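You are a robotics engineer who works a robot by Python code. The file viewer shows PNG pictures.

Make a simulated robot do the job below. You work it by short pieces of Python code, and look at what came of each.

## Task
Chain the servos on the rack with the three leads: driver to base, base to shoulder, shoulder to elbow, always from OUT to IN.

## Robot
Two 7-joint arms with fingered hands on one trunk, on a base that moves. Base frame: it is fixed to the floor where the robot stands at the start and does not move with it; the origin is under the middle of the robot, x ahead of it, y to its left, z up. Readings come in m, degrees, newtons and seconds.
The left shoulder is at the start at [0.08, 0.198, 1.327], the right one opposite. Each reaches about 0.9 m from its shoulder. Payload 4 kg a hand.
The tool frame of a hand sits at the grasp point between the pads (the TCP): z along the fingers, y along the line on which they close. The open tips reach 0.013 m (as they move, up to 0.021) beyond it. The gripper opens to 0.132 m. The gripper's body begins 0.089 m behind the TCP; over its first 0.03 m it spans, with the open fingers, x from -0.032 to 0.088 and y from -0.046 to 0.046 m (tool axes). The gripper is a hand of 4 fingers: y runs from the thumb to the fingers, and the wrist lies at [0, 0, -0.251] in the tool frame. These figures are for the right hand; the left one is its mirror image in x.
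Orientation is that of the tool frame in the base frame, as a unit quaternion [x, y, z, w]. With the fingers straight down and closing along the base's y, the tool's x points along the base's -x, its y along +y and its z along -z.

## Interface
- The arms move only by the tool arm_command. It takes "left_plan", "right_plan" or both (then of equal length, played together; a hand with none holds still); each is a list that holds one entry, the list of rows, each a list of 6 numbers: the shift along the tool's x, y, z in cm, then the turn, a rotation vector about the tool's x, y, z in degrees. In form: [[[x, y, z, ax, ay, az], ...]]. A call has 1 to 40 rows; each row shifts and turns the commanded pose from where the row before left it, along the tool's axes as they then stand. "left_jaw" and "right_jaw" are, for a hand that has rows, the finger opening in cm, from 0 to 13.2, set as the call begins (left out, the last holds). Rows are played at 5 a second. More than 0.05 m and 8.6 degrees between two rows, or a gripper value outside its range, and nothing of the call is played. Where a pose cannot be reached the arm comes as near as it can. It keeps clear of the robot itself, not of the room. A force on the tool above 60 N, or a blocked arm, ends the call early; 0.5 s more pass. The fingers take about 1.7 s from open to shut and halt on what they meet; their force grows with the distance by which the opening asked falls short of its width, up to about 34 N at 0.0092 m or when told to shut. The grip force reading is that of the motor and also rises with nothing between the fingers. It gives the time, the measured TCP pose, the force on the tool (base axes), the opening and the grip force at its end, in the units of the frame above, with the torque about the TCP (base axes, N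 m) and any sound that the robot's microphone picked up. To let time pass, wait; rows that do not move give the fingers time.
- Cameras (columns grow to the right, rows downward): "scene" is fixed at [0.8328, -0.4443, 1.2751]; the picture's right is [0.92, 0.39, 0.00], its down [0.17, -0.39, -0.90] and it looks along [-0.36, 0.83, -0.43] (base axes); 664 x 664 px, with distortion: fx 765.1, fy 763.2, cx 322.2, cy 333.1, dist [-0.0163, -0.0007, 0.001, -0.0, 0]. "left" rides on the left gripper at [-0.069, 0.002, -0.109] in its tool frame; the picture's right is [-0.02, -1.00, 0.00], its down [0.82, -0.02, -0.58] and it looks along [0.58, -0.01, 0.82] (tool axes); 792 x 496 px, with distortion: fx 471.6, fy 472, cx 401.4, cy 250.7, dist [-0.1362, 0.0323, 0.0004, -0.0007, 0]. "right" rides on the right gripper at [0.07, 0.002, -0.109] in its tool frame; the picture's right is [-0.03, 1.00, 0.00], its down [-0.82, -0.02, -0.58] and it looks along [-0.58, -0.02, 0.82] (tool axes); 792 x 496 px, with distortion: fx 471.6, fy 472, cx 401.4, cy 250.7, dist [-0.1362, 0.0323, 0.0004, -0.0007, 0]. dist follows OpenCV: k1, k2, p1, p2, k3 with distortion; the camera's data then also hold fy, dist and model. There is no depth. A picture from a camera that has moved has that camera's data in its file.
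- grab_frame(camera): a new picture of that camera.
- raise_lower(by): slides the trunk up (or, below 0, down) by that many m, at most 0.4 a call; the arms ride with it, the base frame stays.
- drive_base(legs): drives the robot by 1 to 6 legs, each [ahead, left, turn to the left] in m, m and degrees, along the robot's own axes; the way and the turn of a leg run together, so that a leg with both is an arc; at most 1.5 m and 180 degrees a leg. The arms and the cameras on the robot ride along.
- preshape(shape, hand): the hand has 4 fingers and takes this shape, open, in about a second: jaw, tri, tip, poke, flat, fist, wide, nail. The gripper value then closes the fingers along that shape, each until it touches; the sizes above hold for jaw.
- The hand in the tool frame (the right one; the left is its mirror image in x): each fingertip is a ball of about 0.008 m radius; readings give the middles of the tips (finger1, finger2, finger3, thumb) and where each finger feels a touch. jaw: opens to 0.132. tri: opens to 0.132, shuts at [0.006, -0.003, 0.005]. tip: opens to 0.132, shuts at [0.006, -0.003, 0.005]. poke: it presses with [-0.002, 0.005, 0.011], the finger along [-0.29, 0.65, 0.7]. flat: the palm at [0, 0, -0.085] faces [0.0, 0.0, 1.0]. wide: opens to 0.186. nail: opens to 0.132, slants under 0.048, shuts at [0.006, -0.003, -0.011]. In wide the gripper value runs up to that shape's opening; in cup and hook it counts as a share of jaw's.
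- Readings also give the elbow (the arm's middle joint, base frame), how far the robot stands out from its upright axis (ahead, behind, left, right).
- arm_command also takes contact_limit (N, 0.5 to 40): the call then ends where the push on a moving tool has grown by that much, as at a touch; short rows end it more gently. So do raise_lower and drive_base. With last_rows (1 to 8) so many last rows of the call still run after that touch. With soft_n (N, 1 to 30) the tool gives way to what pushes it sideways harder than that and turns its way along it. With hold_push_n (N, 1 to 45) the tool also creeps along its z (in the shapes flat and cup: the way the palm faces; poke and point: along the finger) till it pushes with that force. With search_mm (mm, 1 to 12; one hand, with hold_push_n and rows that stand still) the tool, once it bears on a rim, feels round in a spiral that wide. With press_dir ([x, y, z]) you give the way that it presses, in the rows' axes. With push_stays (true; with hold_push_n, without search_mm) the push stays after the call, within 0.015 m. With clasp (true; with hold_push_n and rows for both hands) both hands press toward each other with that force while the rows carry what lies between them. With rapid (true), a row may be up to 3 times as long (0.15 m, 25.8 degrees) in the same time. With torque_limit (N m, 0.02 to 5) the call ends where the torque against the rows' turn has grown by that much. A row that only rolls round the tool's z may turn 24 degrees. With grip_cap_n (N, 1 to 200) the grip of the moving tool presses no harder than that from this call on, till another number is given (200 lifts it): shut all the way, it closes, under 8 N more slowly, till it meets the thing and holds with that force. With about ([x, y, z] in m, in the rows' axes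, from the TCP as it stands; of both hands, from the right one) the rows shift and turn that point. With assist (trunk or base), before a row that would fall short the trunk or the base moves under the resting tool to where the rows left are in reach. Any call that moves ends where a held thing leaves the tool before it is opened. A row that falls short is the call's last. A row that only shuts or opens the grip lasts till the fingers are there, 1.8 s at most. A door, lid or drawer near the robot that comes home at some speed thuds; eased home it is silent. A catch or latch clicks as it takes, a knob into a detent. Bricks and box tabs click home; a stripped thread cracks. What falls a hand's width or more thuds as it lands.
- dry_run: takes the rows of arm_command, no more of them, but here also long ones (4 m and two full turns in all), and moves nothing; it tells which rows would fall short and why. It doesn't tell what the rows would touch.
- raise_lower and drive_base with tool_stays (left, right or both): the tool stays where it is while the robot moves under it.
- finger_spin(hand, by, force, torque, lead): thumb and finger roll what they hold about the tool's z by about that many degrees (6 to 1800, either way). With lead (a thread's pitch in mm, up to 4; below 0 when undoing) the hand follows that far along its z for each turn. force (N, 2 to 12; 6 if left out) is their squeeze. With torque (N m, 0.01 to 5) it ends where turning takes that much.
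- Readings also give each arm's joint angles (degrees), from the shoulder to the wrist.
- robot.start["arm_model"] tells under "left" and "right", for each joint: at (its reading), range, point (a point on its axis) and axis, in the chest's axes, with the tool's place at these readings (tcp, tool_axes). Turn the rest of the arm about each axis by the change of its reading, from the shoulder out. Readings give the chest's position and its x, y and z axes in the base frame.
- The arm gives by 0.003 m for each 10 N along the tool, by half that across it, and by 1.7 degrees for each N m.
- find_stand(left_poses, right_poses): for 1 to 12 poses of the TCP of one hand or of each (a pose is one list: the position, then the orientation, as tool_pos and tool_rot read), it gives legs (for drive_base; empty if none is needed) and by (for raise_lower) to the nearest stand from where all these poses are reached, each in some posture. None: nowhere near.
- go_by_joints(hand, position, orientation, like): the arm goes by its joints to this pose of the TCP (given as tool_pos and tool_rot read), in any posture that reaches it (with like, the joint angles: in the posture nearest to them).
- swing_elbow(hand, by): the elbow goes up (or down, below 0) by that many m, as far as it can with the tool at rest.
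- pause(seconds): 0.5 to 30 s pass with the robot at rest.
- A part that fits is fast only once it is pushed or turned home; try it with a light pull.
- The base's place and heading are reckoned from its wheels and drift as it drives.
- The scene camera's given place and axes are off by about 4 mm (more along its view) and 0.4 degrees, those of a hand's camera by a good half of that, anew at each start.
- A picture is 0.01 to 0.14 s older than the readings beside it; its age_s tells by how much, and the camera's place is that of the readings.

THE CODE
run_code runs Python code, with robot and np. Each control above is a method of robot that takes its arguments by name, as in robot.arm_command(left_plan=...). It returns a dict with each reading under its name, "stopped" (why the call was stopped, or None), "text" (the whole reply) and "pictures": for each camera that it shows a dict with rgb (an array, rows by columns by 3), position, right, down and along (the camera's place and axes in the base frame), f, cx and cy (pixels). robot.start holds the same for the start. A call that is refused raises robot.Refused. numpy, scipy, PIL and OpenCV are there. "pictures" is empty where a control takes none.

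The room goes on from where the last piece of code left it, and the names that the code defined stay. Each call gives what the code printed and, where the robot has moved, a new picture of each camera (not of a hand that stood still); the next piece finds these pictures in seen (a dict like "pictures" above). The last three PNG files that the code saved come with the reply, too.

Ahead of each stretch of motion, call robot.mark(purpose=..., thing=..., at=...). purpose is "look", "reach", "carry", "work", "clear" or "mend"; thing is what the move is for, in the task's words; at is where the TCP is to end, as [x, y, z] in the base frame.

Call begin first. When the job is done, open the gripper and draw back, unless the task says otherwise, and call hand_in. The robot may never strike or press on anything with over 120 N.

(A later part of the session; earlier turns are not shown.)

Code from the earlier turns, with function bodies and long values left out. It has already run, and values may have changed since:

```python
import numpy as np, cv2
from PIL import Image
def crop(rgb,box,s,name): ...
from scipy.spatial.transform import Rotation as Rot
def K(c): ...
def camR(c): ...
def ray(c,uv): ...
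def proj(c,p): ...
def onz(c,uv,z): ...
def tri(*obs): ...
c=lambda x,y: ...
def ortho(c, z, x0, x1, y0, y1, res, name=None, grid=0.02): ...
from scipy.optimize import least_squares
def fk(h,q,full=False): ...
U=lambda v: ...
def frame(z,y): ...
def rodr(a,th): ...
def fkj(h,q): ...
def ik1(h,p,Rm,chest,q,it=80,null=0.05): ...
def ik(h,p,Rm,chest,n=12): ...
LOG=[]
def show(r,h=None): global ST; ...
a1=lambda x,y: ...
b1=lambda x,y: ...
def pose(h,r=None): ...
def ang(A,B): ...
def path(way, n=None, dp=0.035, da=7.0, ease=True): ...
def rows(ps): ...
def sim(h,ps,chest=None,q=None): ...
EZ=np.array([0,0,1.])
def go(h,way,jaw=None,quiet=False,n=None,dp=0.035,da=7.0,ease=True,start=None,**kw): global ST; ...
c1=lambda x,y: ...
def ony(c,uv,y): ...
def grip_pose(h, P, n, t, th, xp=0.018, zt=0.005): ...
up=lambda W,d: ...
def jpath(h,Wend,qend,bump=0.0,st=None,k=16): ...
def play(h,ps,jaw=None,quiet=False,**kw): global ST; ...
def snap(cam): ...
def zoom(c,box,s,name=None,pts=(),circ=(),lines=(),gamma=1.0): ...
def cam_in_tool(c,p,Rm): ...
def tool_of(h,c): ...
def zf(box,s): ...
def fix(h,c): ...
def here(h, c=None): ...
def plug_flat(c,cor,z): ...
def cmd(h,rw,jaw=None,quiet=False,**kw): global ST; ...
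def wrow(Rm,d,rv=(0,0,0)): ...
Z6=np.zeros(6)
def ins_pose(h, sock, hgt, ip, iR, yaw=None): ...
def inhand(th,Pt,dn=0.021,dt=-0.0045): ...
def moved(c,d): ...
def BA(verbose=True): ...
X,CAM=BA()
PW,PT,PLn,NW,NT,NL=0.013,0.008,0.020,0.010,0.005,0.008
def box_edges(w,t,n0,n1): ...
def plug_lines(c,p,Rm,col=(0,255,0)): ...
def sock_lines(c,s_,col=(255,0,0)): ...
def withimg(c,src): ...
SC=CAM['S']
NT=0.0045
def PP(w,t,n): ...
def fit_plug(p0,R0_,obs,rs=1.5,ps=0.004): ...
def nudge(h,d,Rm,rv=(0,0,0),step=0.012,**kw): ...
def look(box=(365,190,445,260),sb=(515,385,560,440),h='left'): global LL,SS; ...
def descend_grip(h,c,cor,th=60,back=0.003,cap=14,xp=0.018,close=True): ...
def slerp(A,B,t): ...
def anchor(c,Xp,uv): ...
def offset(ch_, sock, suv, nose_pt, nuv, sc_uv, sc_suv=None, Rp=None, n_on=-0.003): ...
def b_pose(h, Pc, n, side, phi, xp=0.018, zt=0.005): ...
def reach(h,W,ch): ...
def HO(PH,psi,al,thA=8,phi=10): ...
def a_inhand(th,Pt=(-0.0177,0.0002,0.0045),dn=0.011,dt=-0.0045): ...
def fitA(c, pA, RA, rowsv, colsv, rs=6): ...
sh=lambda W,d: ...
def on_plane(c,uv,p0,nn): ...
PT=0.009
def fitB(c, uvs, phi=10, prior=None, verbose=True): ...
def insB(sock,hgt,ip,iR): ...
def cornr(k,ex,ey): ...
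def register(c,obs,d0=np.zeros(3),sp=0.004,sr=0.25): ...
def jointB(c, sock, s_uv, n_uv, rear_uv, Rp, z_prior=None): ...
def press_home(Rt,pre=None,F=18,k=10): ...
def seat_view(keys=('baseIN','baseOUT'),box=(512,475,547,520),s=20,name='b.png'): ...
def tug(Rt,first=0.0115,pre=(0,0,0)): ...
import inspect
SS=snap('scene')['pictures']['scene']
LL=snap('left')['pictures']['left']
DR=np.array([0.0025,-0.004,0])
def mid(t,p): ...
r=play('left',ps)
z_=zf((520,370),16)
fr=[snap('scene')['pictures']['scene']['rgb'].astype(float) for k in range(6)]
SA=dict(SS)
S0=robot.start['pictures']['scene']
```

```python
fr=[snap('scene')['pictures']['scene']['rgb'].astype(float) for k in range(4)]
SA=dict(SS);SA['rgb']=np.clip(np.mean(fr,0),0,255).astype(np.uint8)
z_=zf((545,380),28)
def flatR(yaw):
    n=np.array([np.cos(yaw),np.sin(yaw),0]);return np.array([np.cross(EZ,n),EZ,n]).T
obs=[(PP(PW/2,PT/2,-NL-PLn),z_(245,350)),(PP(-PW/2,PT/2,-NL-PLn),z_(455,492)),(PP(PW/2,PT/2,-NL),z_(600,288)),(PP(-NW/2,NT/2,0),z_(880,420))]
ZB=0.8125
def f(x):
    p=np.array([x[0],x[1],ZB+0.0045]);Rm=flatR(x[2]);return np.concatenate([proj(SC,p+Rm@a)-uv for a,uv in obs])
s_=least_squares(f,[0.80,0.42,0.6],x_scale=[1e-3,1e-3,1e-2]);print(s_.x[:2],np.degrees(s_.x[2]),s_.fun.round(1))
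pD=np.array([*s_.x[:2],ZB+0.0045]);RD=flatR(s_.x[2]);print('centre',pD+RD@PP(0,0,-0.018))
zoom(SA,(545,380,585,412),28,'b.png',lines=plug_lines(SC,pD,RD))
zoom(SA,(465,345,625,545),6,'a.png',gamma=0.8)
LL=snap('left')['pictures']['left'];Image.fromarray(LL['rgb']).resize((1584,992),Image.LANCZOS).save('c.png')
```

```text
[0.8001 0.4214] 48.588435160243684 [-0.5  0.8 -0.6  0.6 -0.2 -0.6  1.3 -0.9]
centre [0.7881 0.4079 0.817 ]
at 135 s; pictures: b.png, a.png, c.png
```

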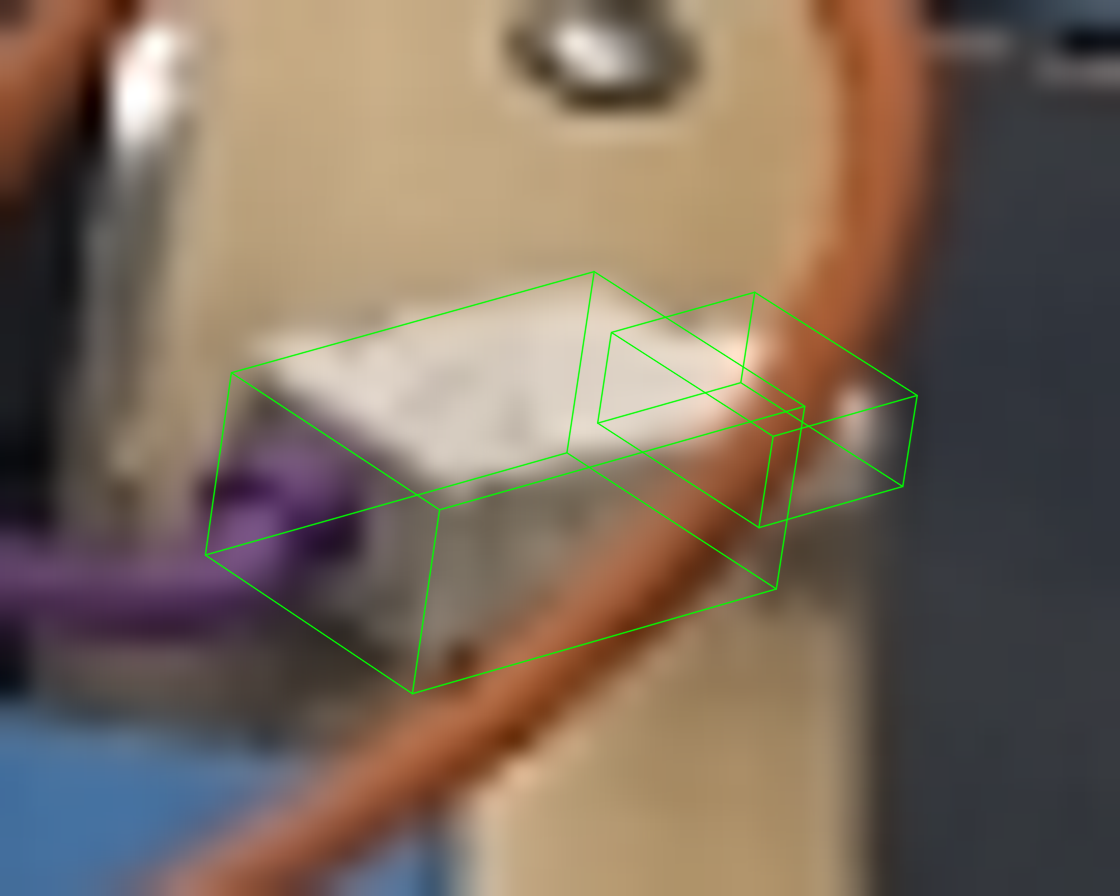

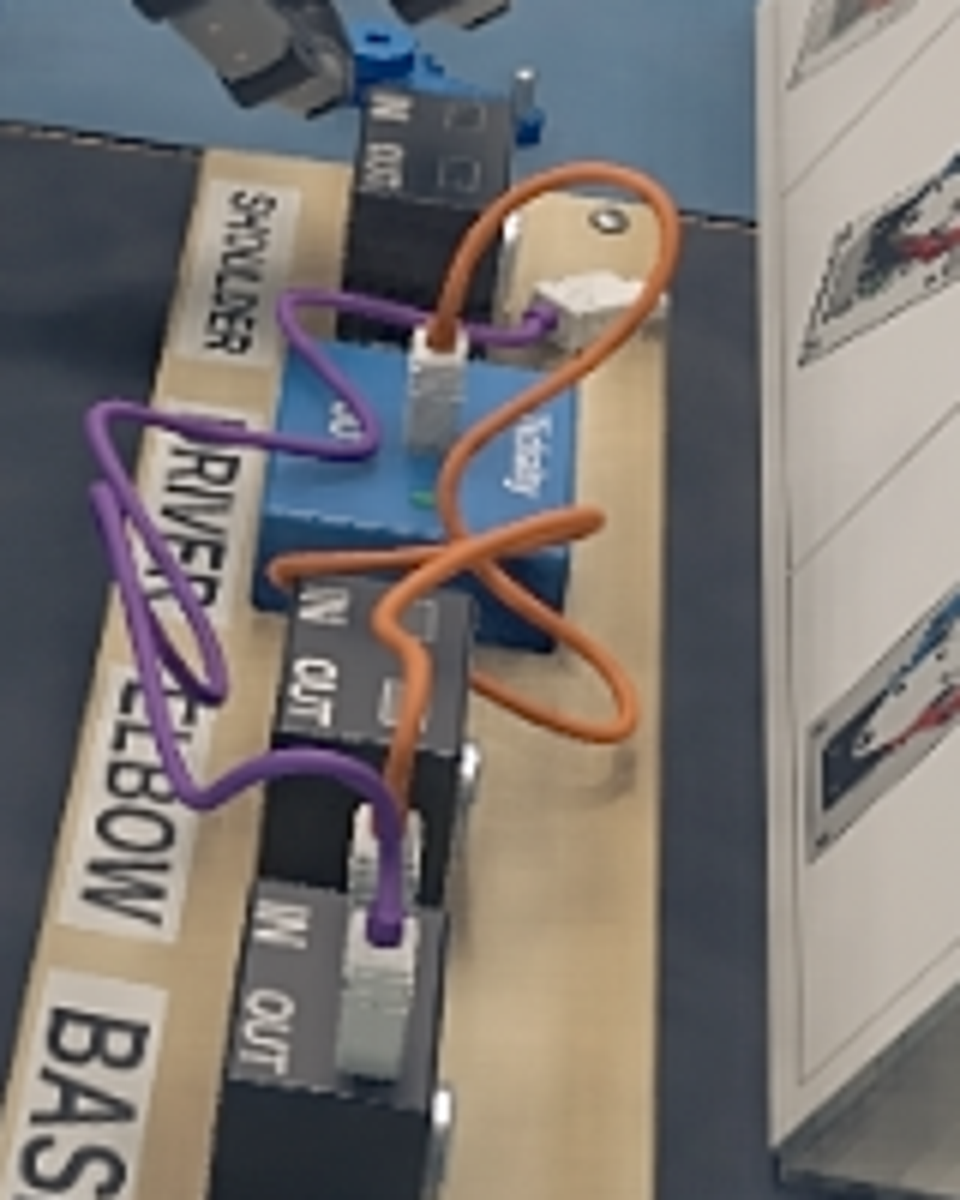

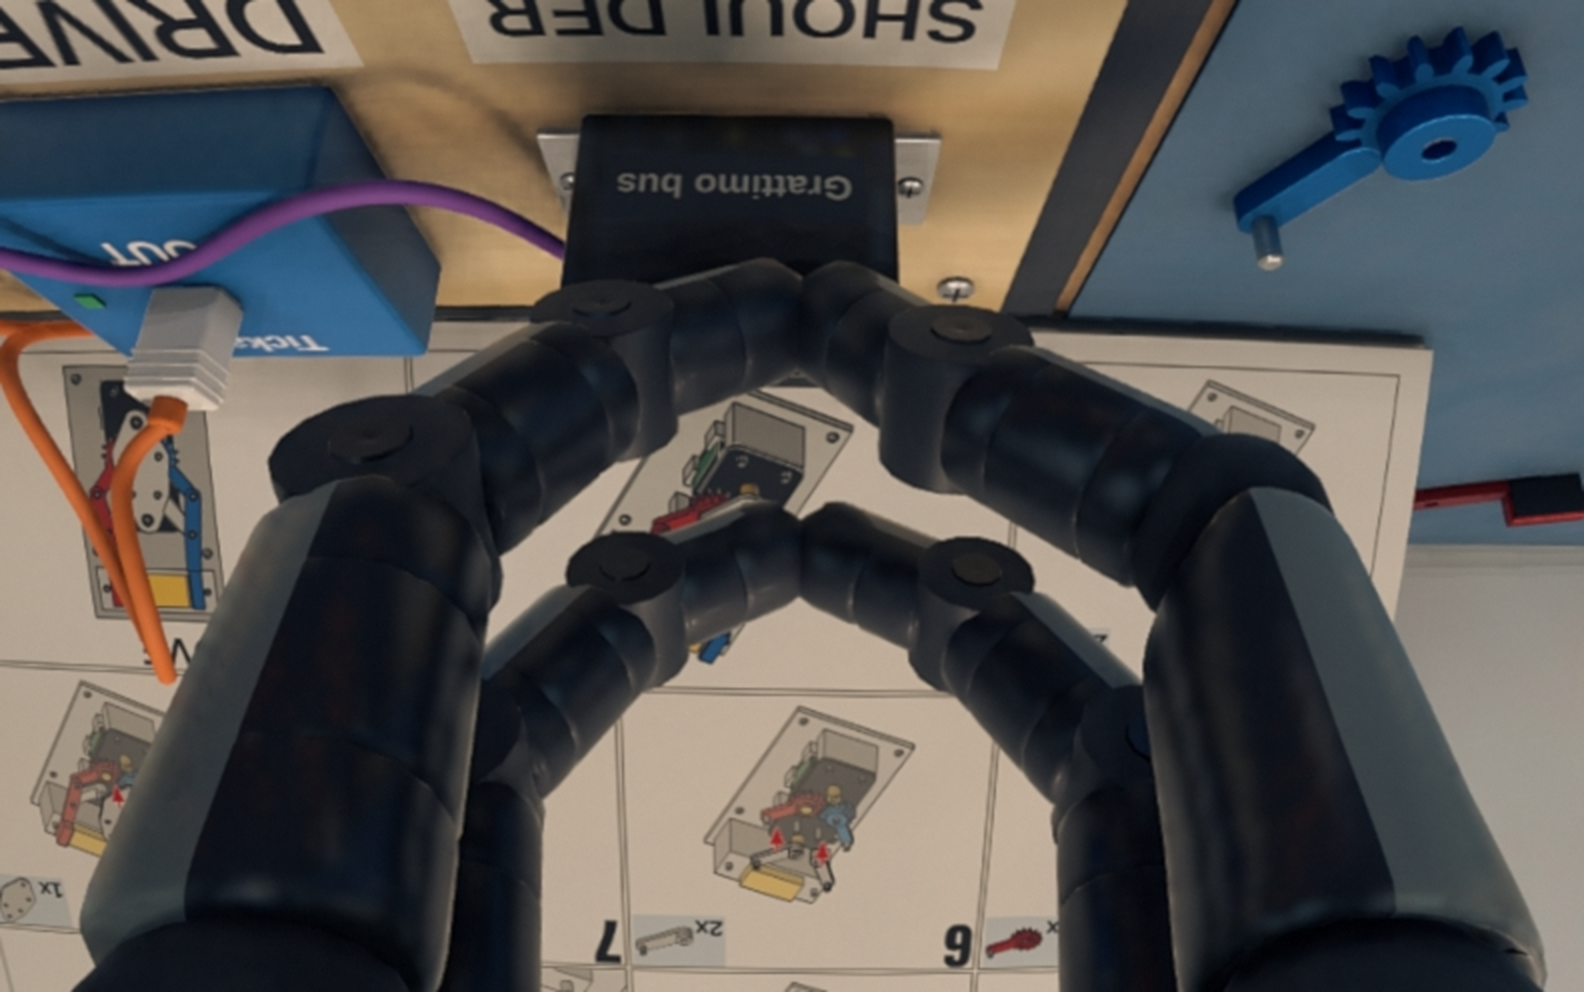

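```python
h2=lambda x,y:((x+.5)/2-.5,(y+.5)/2-.5)
for k in ('led','screw2','ss'): print(k,proj(LL,X[k]+DR)*2)
Lr,xr=register(LL,[(X['led'],h2(90,301)),(X['screw2'],h2(955,288)),(X['ss'],h2(570,181))],d0=-DR)
z_=zf((465,345),6)
sc_pts=[z_(*p) for p in [(545,318),(520,336),(480,338),(445,328),(410,318),(370,308),(330,299),(300,295),(284,303),(287,325),(310,355),(340,385),(365,415),(375,440),(360,452),(320,450),(260,440),(200,425),(140,410),(105,408),(93,420)]]
l_pts=[h2(*p) for p in [(565,250),(530,229),(500,212),(450,195),(395,190),(345,194),(300,208),(260,229),(220,250),(170,268),(120,275),(60,271),(0,260)]]
def dens(P,k=12):
    P=np.array(P);T=np.r_[0,np.cumsum(np.linalg.norm(np.diff(P,axis=0),axis=1))]
    from scipy.interpolate import CubicSpline
    return CubicSpline(T,P)(np.linspace(0,T[-1],len(P)*k))
Sd=dens(sc_pts)
for uv in l_pts:
    res=[tri((Lr,uv),(SC,tuple(s_))) for s_ in Sd];e=np.array([sum(x[1]) for x in res])
    idx=[i for i in range(1,len(e)-1) if e[i]<=e[i-1] and e[i]<e[i+1] and e[i]<3]
    print(np.round(np.array(uv)*2),[(i//12,res[i][0].round(4).tolist(),round(e[i],1)) for i in idx])
```

```text
led [ 90.0507 303.9179]
screw2 [946.2841 292.5255]
ss [565.8316 189.7915]
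camera shift mm [0.29 3.65 0.52] deg [ 0.07  0.2  -0.29] res [-0.2 -0.4  0.  -0.5  0.1  0.8]
[564. 250.] [(2, [0.7689, 0.3794, 0.8226], np.float64(0.0))]
[530. 228.] [(4, [0.7572, 0.3753, 0.8263], np.float64(0.0))]
[500. 212.] [(5, [0.7493, 0.372, 0.8287], np.float64(0.0))]
[450. 194.] [(6, [0.7405, 0.3666, 0.8322], np.float64(0.0))]
[394. 190.] [(7, [0.7363, 0.3599, 0.8346], np.float64(0.2))]
[344. 194.] [(7, [0.7359, 0.3531, 0.8359], np.float64(0.2)), (8, [0.7387, 0.3511, 0.833], np.float64(2.0)), (11, [0.7553, 0.3436, 0.8217], np.float64(1.4)), (12, [0.7567, 0.3429, 0.8206], np.float64(1.6))]
[300. 208.] [(8, [0.7368, 0.3467, 0.8381], np.float64(0.0)), (8, [0.7383, 0.3456, 0.8366], np.float64(0.8)), (11, [0.7543, 0.3376, 0.8261], np.float64(0.2)), (12, [0.7566, 0.3364, 0.8245], np.float64(0.4)), (12, [0.7577, 0.3356, 0.8235], np.float64(0.8))]
[260. 228.] [(8, [0.7373, 0.3415, 0.8416], np.float64(0.0)), (8, [0.7386, 0.3404, 0.8402], np.float64(0.8)), (8, [0.7399, 0.3395, 0.8392], np.float64(1.2)), (11, [0.7546, 0.3316, 0.8301], np.float64(0.4)), (11, [0.7568, 0.3303, 0.8286], np.float64(0.6)), (12, [0.7577, 0.3297, 0.828], np.float64(0.8)), (12, [0.7585, 0.3292, 0.8273], np.float64(1.0))]
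[220. 250.] [(8, [0.738, 0.336, 0.8447], np.float64(0.0)), (8, [0.7406, 0.3339, 0.8424], np.float64(1.4)), (11, [0.7562, 0.3248, 0.8333], np.float64(0.6)), (12, [0.758, 0.3237, 0.8321], np.float64(0.8)), (12, [0.7588, 0.3231, 0.8315], np.float64(1.0))]
[170. 268.] [(8, [0.7395, 0.3285, 0.8471], np.float64(0.0)), (8, [0.7408, 0.3275, 0.8461], np.float64(0.4)), (8, [0.742, 0.3266, 0.8453], np.float64(0.6)), (10, [0.7505, 0.3213, 0.8407], np.float64(0.0)), (10, [0.7529, 0.3198, 0.8394], np.float64(0.2)), (12, [0.7593, 0.3155, 0.8355], np.float64(0.0))]
[120. 274.] [(9, [0.7448, 0.3183, 0.8463], np.float64(1.6)), (9, [0.7461, 0.3175, 0.8457], np.float64(1.8)), (9, [0.7474, 0.3166, 0.845], np.float64(2.0)), (10, [0.7487, 0.3158, 0.8444], np.float64(2.2)), (10, [0.7504, 0.3147, 0.8435], np.float64(2.4)), (10, [0.752, 0.3136, 0.8427], np.float64(2.6)), (12, [0.76, 0.3067, 0.8368], np.float64(0.2))]
[ 60. 270.] [(13, [0.7561, 0.2989, 0.8386], np.float64(0.0))]
[ -0. 260.] [(14, [0.7488, 0.2943, 0.8412], np.float64(0.0))]
at 135 s; pictures: none, as the robot has not moved
```

```python
z4=zf((250,300),4)
ex_=[onz(SC,z4(*p),0.802) for p in [(500,265),(541,328),(382,382),(504,463),(333,527),(467,622),(256,700),(295,798)]]
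print(np.round(ex_,3),[round(np.linalg.norm(ex_[i+1]-ex_[i]),3) for i in range(7)])
z_=zf((465,345),6)
for nm,p in [('ap1',(93,420)),('val2',(218,695)),('ap2',(98,490)),('val3',(205,803)),('mid',(200,425))]:
    o,d=ray(SC,z_(*p));print(nm,[ (o+d*(y-o[1])/d[1]).round(3).tolist() for y in (0.17,0.2,0.23,0.26,0.28,0.30)])
for p in [(760,100),(765,600),(775,1130)]: print('stand edge',onz(SC,z_(*p),0.808))
print(DR, here('left',LL))
```

```text
[[0.545 0.424 0.802]
 [0.571 0.388 0.802]
 [0.537 0.336 0.802]
 [0.588 0.305 0.802]
 [0.554 0.253 0.802]
 [0.606 0.223 0.802]
 [0.567 0.168 0.802]
 [0.593 0.134 0.802]] [np.float64(0.045), np.float64(0.062), np.float64(0.06), np.float64(0.062), np.float64(0.06), np.float64(0.067), np.float64(0.043)]
ap1 [[0.733, 0.17, 0.913], [0.728, 0.2, 0.895], [0.723, 0.23, 0.877], [0.718, 0.26, 0.859], [0.714, 0.28, 0.847], [0.711, 0.3, 0.835]]
val2 [[0.756, 0.17, 0.869], [0.752, 0.2, 0.849], [0.748, 0.23, 0.828], [0.744, 0.26, 0.808], [0.742, 0.28, 0.795], [0.739, 0.3, 0.781]]
ap2 [[0.735, 0.17, 0.901], [0.73, 0.2, 0.882], [0.725, 0.23, 0.864], [0.72, 0.26, 0.845], [0.716, 0.28, 0.832], [0.713, 0.3, 0.82]]
val3 [[0.756, 0.17, 0.849], [0.752, 0.2, 0.827], [0.748, 0.23, 0.806], [0.744, 0.26, 0.785], [0.742, 0.28, 0.771], [0.739, 0.3, 0.757]]
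mid [[0.749, 0.17, 0.916], [0.745, 0.2, 0.898], [0.74, 0.23, 0.88], [0.736, 0.26, 0.862], [0.733, 0.28, 0.85], [0.73, 0.3, 0.838]]
stand edge [0.8105 0.5362 0.808 ]
stand edge [0.8307 0.3287 0.808 ]
stand edge [0.8463 0.1765 0.808 ]
[ 0.0025 -0.004   0.    ] (array([0.7405, 0.4166, 0.8699]), array([[ 0.7958,  0.0986,  0.5975],
       [ 0.0803, -0.9951,  0.0572],
       [ 0.6002,  0.0025, -0.7998]]))
at 135 s; pictures: none, as the robot has not moved
```

```python
DR=np.array([0.0,-0.0037,0])
def q_pose(Pq,yaw,tilt):
    f_=np.array([np.cos(np.radians(yaw)),np.sin(np.radians(yaw)),0]);t_=np.radians(tilt)
    z=f_*np.sin(t_)-EZ*np.cos(t_);x=f_*np.cos(t_)+EZ*np.sin(t_)
    return np.array(Pq)+0.018*x-0.005*z,np.array([x,np.cross(z,x),z]).T
C0=q_pose(np.array([0.732,0.277,0.852])+DR,22,38)
Hc=sh(C0,-0.028*C0[1][:,2])
st=here('left',LL)
way=[sh(st,np.array([-0.022,-0.012,0.018])),(np.array([0.713,0.34,0.893]),slerp(st[1],Hc[1],0.55)),Hc]
ps=path([st]+way)
print(sim('left',ps).round(0)[[0,-1]]);d_=robot.dry_run(left_plan=[rows(ps)])['text'];print(d_)
if 'every row' in d_:
    robot.mark(purpose='mend',thing='purple lead: pinch its cord to fetch the dropped plug from behind the shoulder servo',at=[float(x) for x in C0[0]])
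    r=play('left',ps,jaw=2.0)
    LL=snap('left')['pictures']['left'];SS=snap('scene')['pictures']['scene']
    Image.fromarray(LL['rgb']).resize((1584,992),Image.LANCZOS).save('c.png');zoom(SS,(445,345,605,545),6,'a.png',gamma=0.8)
```

```text
[[ 24. -16.  42.  76.  35. -80. -87.   0.]
 [ -7. -17.  32.  94.   9. -90. -36.   0.]]
every row is in reach
left fingertips at the last pose, as now bent (base frame): [[0.718, 0.261, 0.875], [0.743, 0.271, 0.899], [0.739, 0.281, 0.899], [0.714, 0.27, 0.875]]
time: 136.2
left_tool_pos: [0.7263, 0.2706, 0.8897]
left_tool_rot: [0.928, 0.179, 0.32, -0.065]
left_wrist_force: [-1.1, -0.6, -0.2]
left_wrist_torque: [-0.02, 0.01, -0.01]
left_width: 0.0198
left_grip_force: 0.0
left_shape: tip
left_fingertips: [[-0.0188, 0.018, 0.0054], [0.0178, 0.0178, 0.0048], [0.0186, -0.0175, 0.0046], [-0.0176, -0.0182, 0.005]]
left_joint angles: [-7.4, -27.2, 51.7, 81.1, 6.1, -85.6, -35.7]
left_elbow: [0.2768, 0.2487, 1.0421]
left joints allow a turn about the tool's z of: [130.0, -200.0]
chest position: [0.1772, 0.0541, 1.3288]
stopped: None err mm [-0.  -0.4  0.6] deg 0.37
at 136 s; pictures: scene, left, c.png, a.png
```

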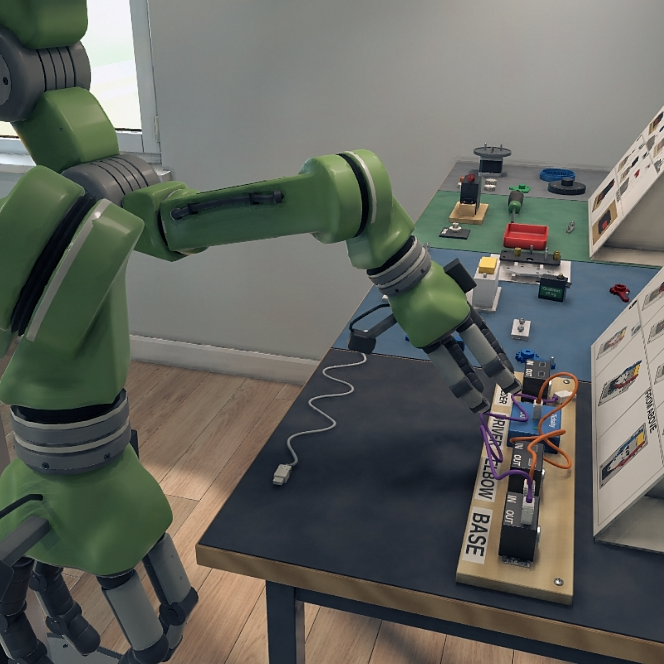

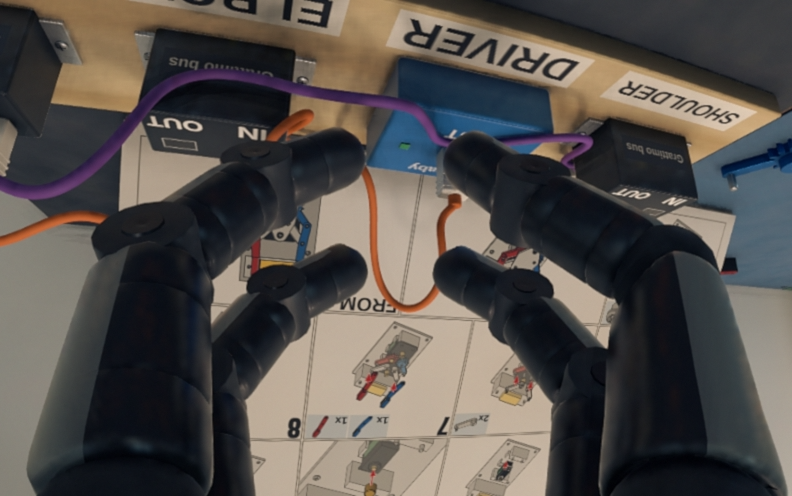

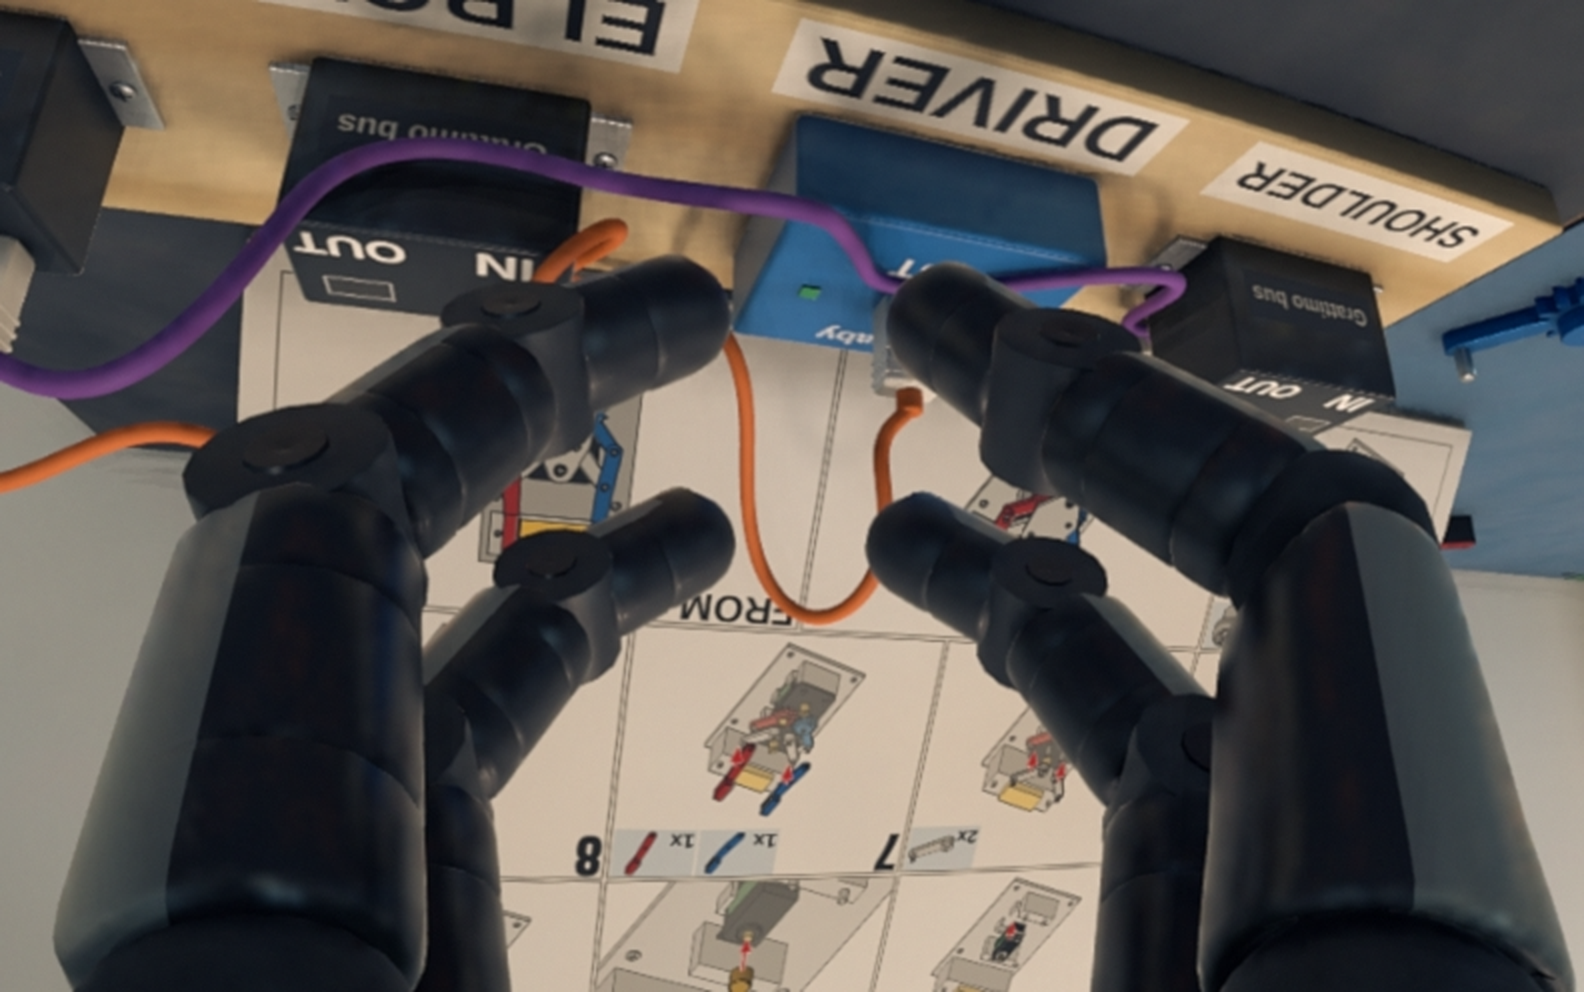

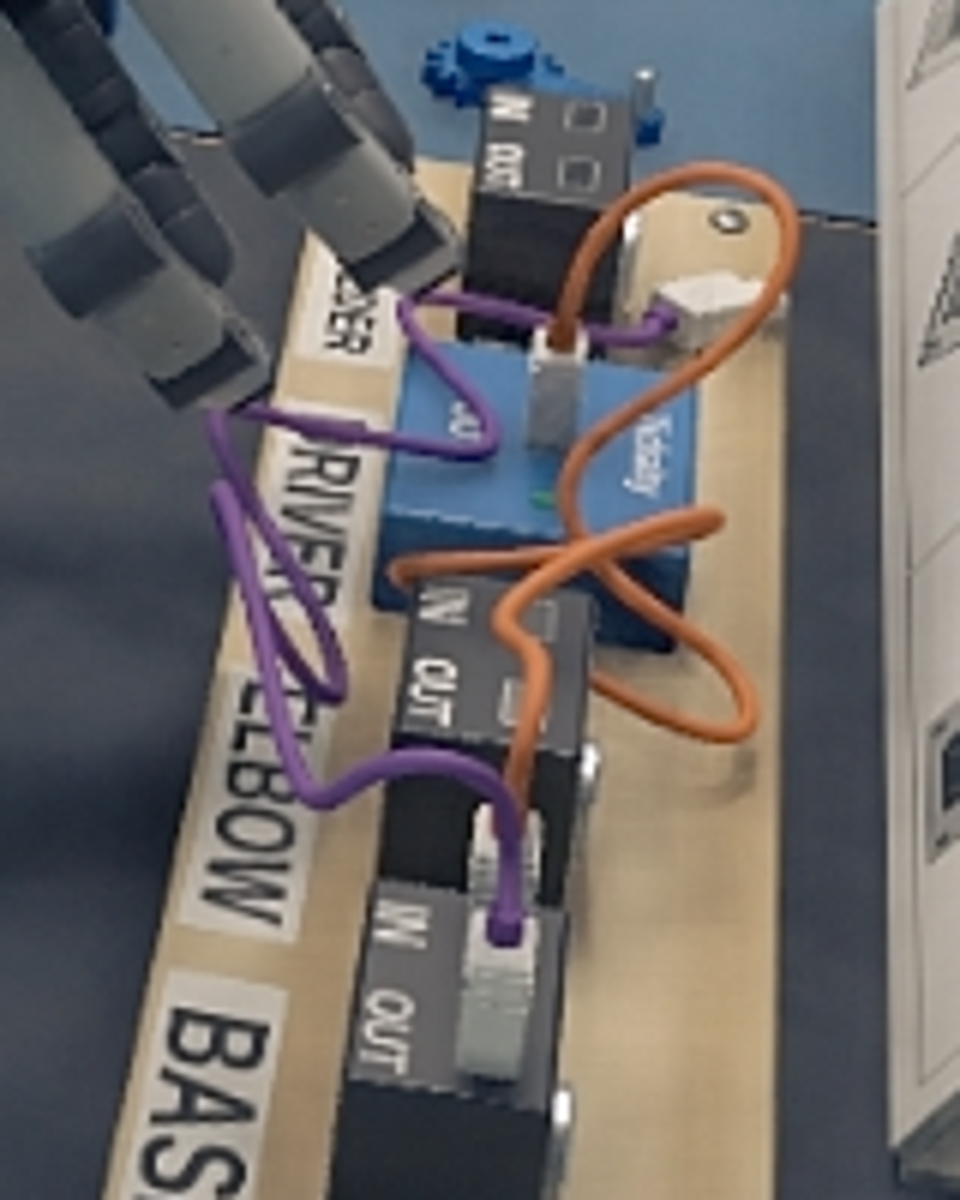

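```python
Lr,xr=register(LL,[(X['led'],h2(810,292)),(X['es'],h2(605,158)),(X['bs'],h2(122,91)),(X['elbOUT'],h2(360,289))],d0=-DR)
z_=zf((445,345),6)
sc_pts=[z_(*p) for p in [(490,425),(492,442),(478,453),(440,450),(380,440),(320,426),(265,413),(235,408),(218,413),(217,432),(240,485),(275,545),(310,605),(335,660),(338,690),(322,695),(295,670),(262,605),(238,540),(226,495),(217,487),(224,530),(250,600),(275,690),(297,770),(318,800),(345,788),(390,768),(440,763)]]
Sd=dens(sc_pts)
l_pts=[h2(*p) for p in [(885,284),(866,268),(852,245),(838,222),(820,211),(790,206),(740,199),(680,192),(600,178),(520,158),(440,149),(370,158),(310,190),(265,245),(200,315),(130,367),(60,386),(0,365)]]
for uv in l_pts:
    res=[tri((Lr,uv),(SC,tuple(s_))) for s_ in Sd];e=np.array([sum(x[1]) for x in res])
    idx=[i for i in range(1,len(e)-1) if e[i]<=e[i-1] and e[i]<e[i+1] and e[i]<1.1]
    print(np.round(np.array(uv)*2),[(i//12,res[i][0].round(4).tolist()) for i in idx])
```

```text
camera shift mm [-0.    4.74 -1.77] deg [ 0.12 -0.15 -0.09] res [ 0.1 -0.7  0.2  1.1 -0.  -0.2 -0.2 -0.2]
[884. 284.] [(0, [0.7598, 0.3051, 0.8375])]
[866. 268.] [(1, [0.7525, 0.2971, 0.8397])]
[852. 244.] [(3, [0.7384, 0.2873, 0.8452]), (4, [0.7348, 0.2854, 0.8471])]
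[838. 222.] [(5, [0.7244, 0.2782, 0.8513])]
[820. 210.] [(6, [0.7186, 0.2726, 0.8544])]
[790. 206.] [(6, [0.7172, 0.2675, 0.8558])]
[740. 198.] [(7, [0.7185, 0.2607, 0.8559])]
[680. 192.] [(7, [0.7228, 0.2533, 0.8539])]
[600. 178.] [(9, [0.7322, 0.2436, 0.848]), (18, [0.7256, 0.2426, 0.8526]), (19, [0.7219, 0.2421, 0.8553])]
[520. 158.] [(11, [0.7436, 0.2326, 0.8396]), (17, [0.7297, 0.2319, 0.8494]), (20, [0.728, 0.2317, 0.8505])]
[440. 148.] [(13, [0.7497, 0.2203, 0.8368]), (15, [0.7371, 0.2209, 0.8456]), (21, [0.734, 0.2209, 0.8477]), (28, [0.7653, 0.2196, 0.826])]
[370. 158.] [(13, [0.7493, 0.2103, 0.8414]), (14, [0.7419, 0.2111, 0.8463]), (22, [0.7371, 0.2116, 0.8493]), (28, [0.763, 0.2086, 0.8322])]
[310. 190.] [(13, [0.7515, 0.2024, 0.8476]), (15, [0.7412, 0.2042, 0.8538]), (21, [0.7372, 0.2049, 0.8563]), (28, [0.7657, 0.1999, 0.839])]
[264. 244.] [(12, [0.7502, 0.1981, 0.8588]), (16, [0.7357, 0.2012, 0.8666]), (20, [0.734, 0.2014, 0.8674])]
[200. 314.] [(10, [0.7435, 0.1934, 0.8743]), (17, [0.7339, 0.1958, 0.8786]), (19, [0.731, 0.1965, 0.8797])]
[130. 366.] [(9, [0.74, 0.1875, 0.8843]), (18, [0.7339, 0.1894, 0.8866]), (19, [0.7307, 0.1903, 0.8877])]
[ 60. 386.] [(9, [0.7435, 0.1788, 0.8868]), (18, [0.7358, 0.1816, 0.8895]), (19, [0.7322, 0.183, 0.8907])]
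[ -0. 364.] [(11, [0.7529, 0.1674, 0.8818]), (17, [0.7393, 0.1731, 0.8866]), (20, [0.7373, 0.174, 0.8873])]
at 136 s; pictures: none, as the robot has not moved
```

```python
C1=q_pose(np.array([0.7305,0.2826,0.8488])-xr[:3],28,38);C1=sh(C1,0.001*C1[1][:,2])
st=here('left',LL)
ps=path([st,sh(C1,-0.012*C1[1][:,2]),C1],dp=0.012)
r=play('left',ps,quiet=True);print(r['left_wrist_force'])
LL=snap('left')['pictures']['left'];SS=snap('scene')['pictures']['scene']
pT,RT=here('left',LL);Qc=pT+RT@[-0.018,0,0.005]
zoom(LL,(320,90,480,230),7,'c.png',gamma=0.7,pts=[proj(LL,Qc)]);zoom(SS,(455,375,555,455),10,'a.png',gamma=0.8,pts=[proj(SC,Qc+xr[:3])])
```

```text
stopped: None err mm [1.3 3.1 0.6] deg 0.2
[0.7, 0.1, -0.7]
at 137 s; pictures: scene, left, c.png, a.png
```

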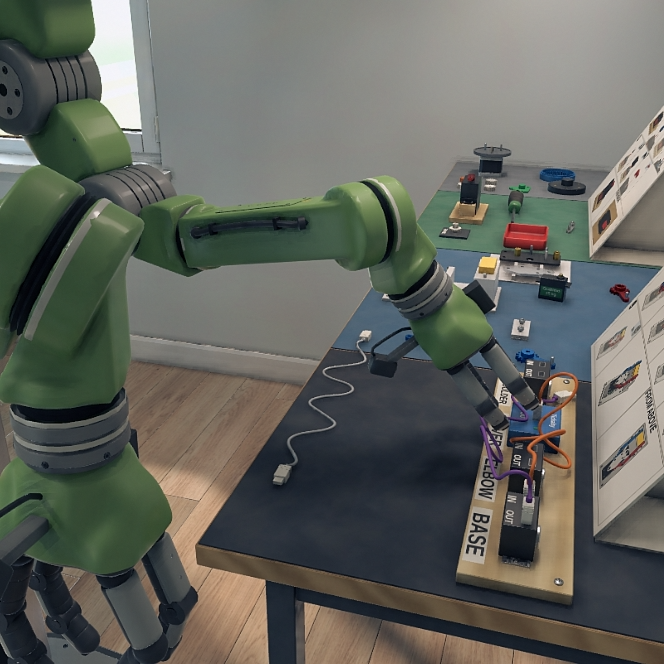

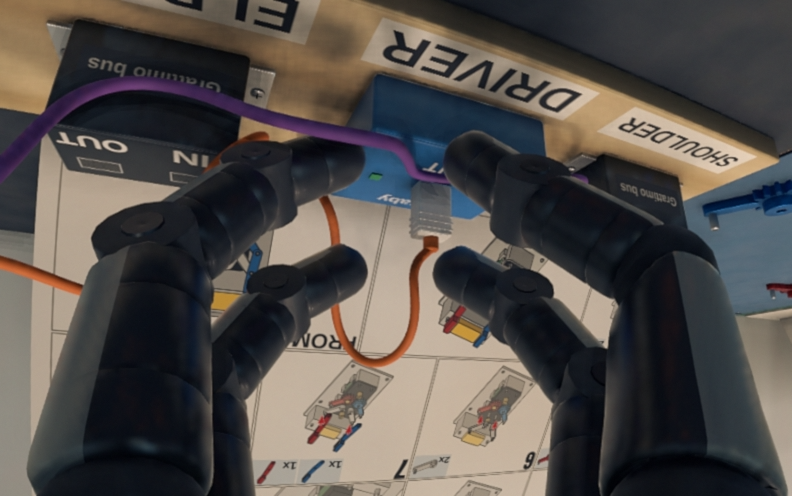

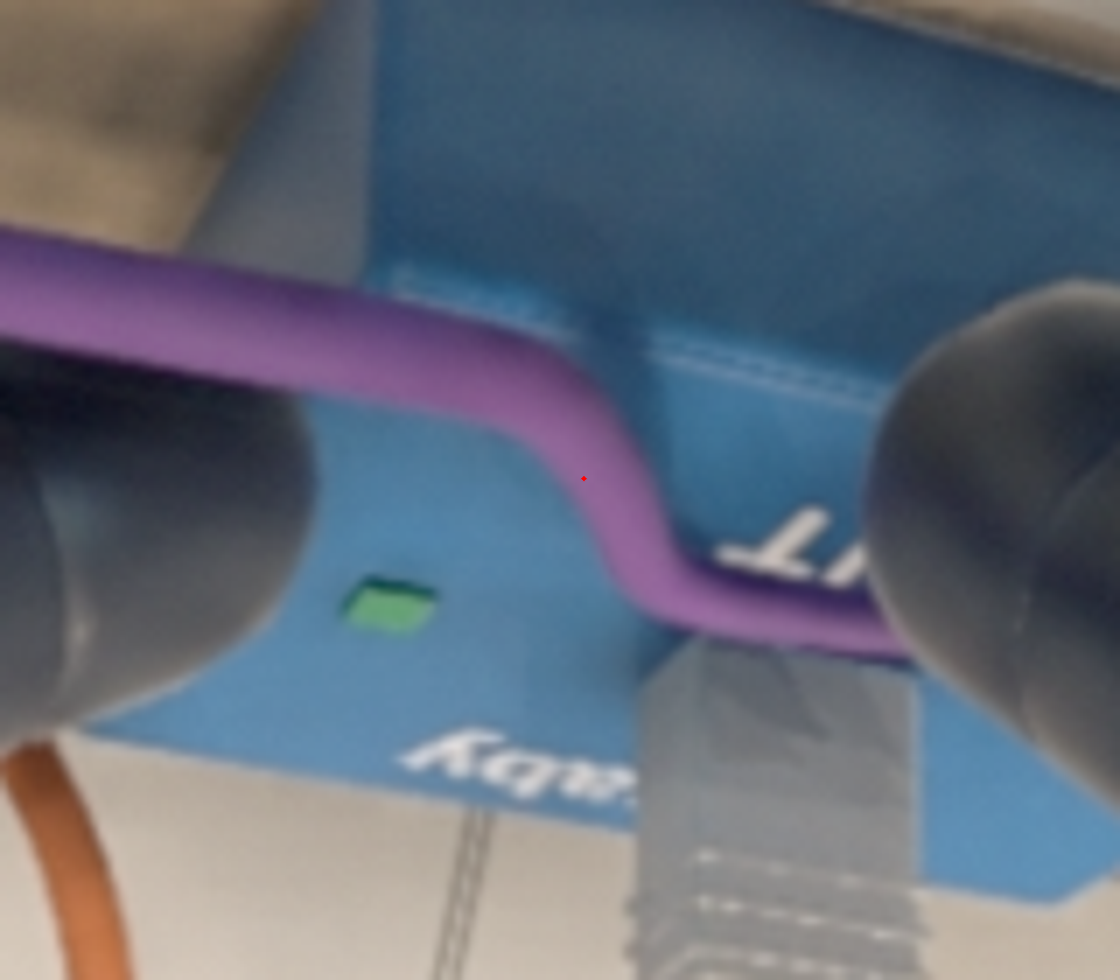

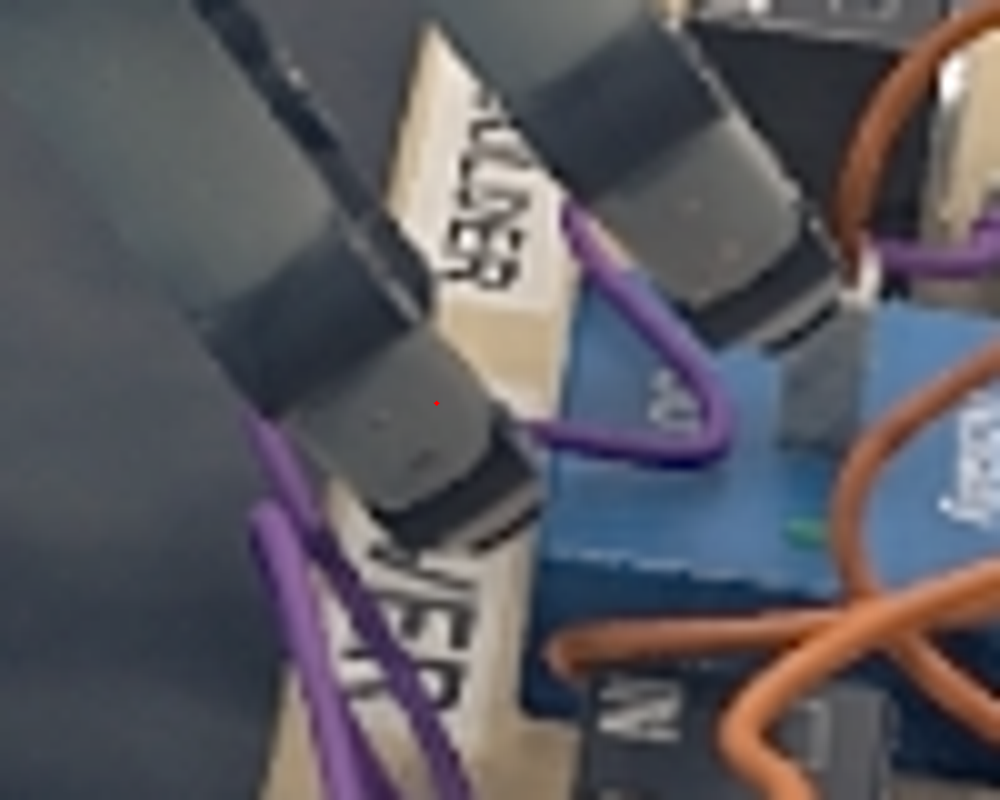

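```python
r=cmd('left',[Z6]*3,jaw=0,grip_cap_n=10)
LL=snap('left')['pictures']['left']
zoom(LL,(320,90,480,230),6,'c.png',gamma=0.7)
if 'left_touch' in r['text']:
    st=here('left',LL)
    W1=q_pose((0.712,0.300,0.895),28,38);W2=q_pose((0.682,0.310,0.945),28,38)
    robot.mark(purpose='mend',thing='purple lead: draw the dropped plug out by its cord',at=[float(x) for x in W2[0]])
    r=play('left',path([st,W1,W2],dp=0.02),contact_limit=4)
    SS=snap('scene')['pictures']['scene'];zoom(SS,(405,265,605,545),4.5,'a.png',gamma=0.8)
```

```text
time: 139.1
left_tool_pos: [0.7421, 0.2864, 0.8655]
left_tool_rot: [0.917, 0.229, 0.316, -0.077]
left_wrist_force: [0.2, -0.5, 0.0]
left_mean force: [-0.15, -0.04, -0.09]
left_wrist_torque: [0.01, 0.03, 0.02]
left_width: 0.0003
left_grip_force: 9.7
left_shape: tip
left_fingertips: [[-0.018, 0.0051, 0.0067], [0.0183, 0.0055, 0.0059], [0.0181, -0.005, 0.0066], [-0.0184, -0.0042, 0.0055]]
left_joint angles: [-6.6, -21.4, 48.1, 76.2, 3.1, -84.4, -30.1]
left_elbow: [0.3017, 0.2488, 1.0296]
left joints allow a turn about the tool's z of: [140.0, -200.0]
chest position: [0.1764, 0.054, 1.3213]
at 139 s; pictures: scene, left, c.png
```

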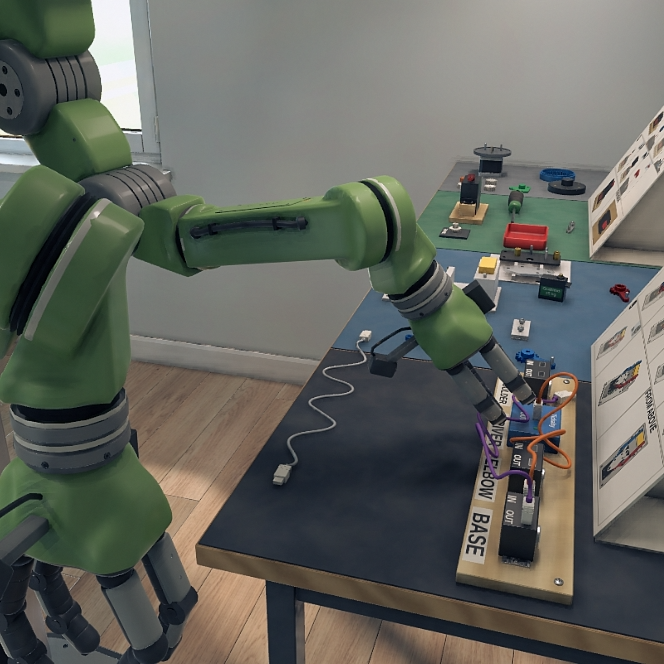

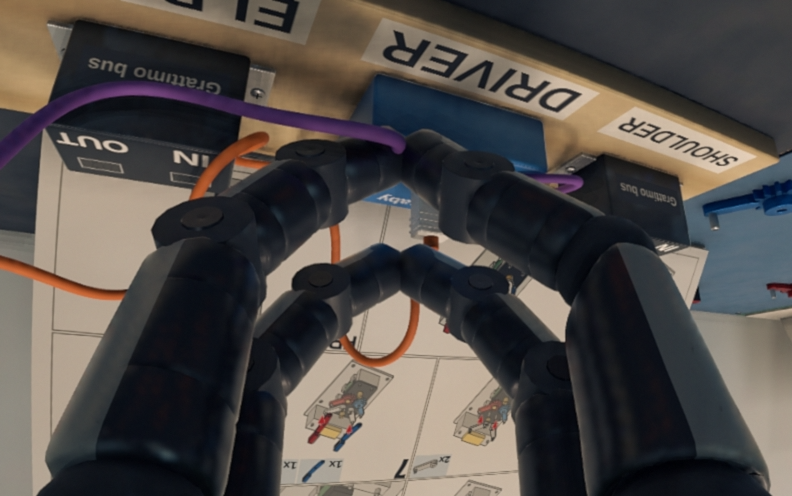

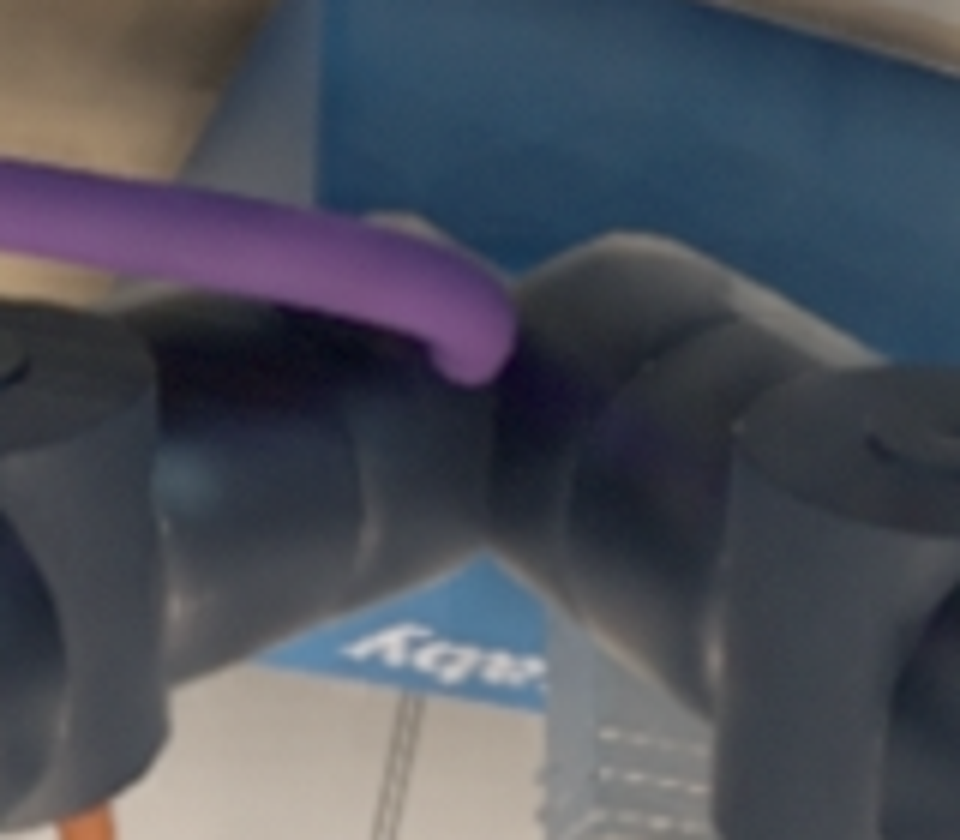

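```python
st=here('left',LL)
W1=q_pose((0.712,0.300,0.895),28,38);W2=q_pose((0.682,0.310,0.945),28,38)
robot.mark(purpose='mend',thing='purple lead: draw the dropped plug out by its cord',at=[float(x) for x in W2[0]])
r=play('left',path([st,W1,W2],dp=0.02),contact_limit=4)
SS=snap('scene')['pictures']['scene'];zoom(SS,(405,265,605,545),4.5,'a.png',gamma=0.8)
```

```text
time: 144.0
left_tool_pos: [0.6906, 0.3152, 0.9592]
left_tool_rot: [0.916, 0.231, 0.316, -0.082]
left_wrist_force: [0.7, 0.2, 0.9]
left_wrist_torque: [0.01, 0.01, 0.02]
left_width: 0.0003
left_grip_force: 9.5
left_shape: tip
left_fingertips: [[-0.0176, 0.0056, 0.007], [0.0183, 0.0055, 0.0059], [0.0181, -0.005, 0.0066], [-0.0184, -0.0042, 0.0055]]
left_joint angles: [-2.4, -34.3, 60.8, 91.0, 12.7, -101.0, -32.0]
left_elbow: [0.2682, 0.2526, 1.0475]
left joints allow a turn about the tool's z of: [140.0, -200.0]
chest position: [0.1761, 0.054, 1.3213]
stopped: None err mm [-1.2 -0.  -0.8] deg 0.48
at 145 s; pictures: scene, left, a.png
```

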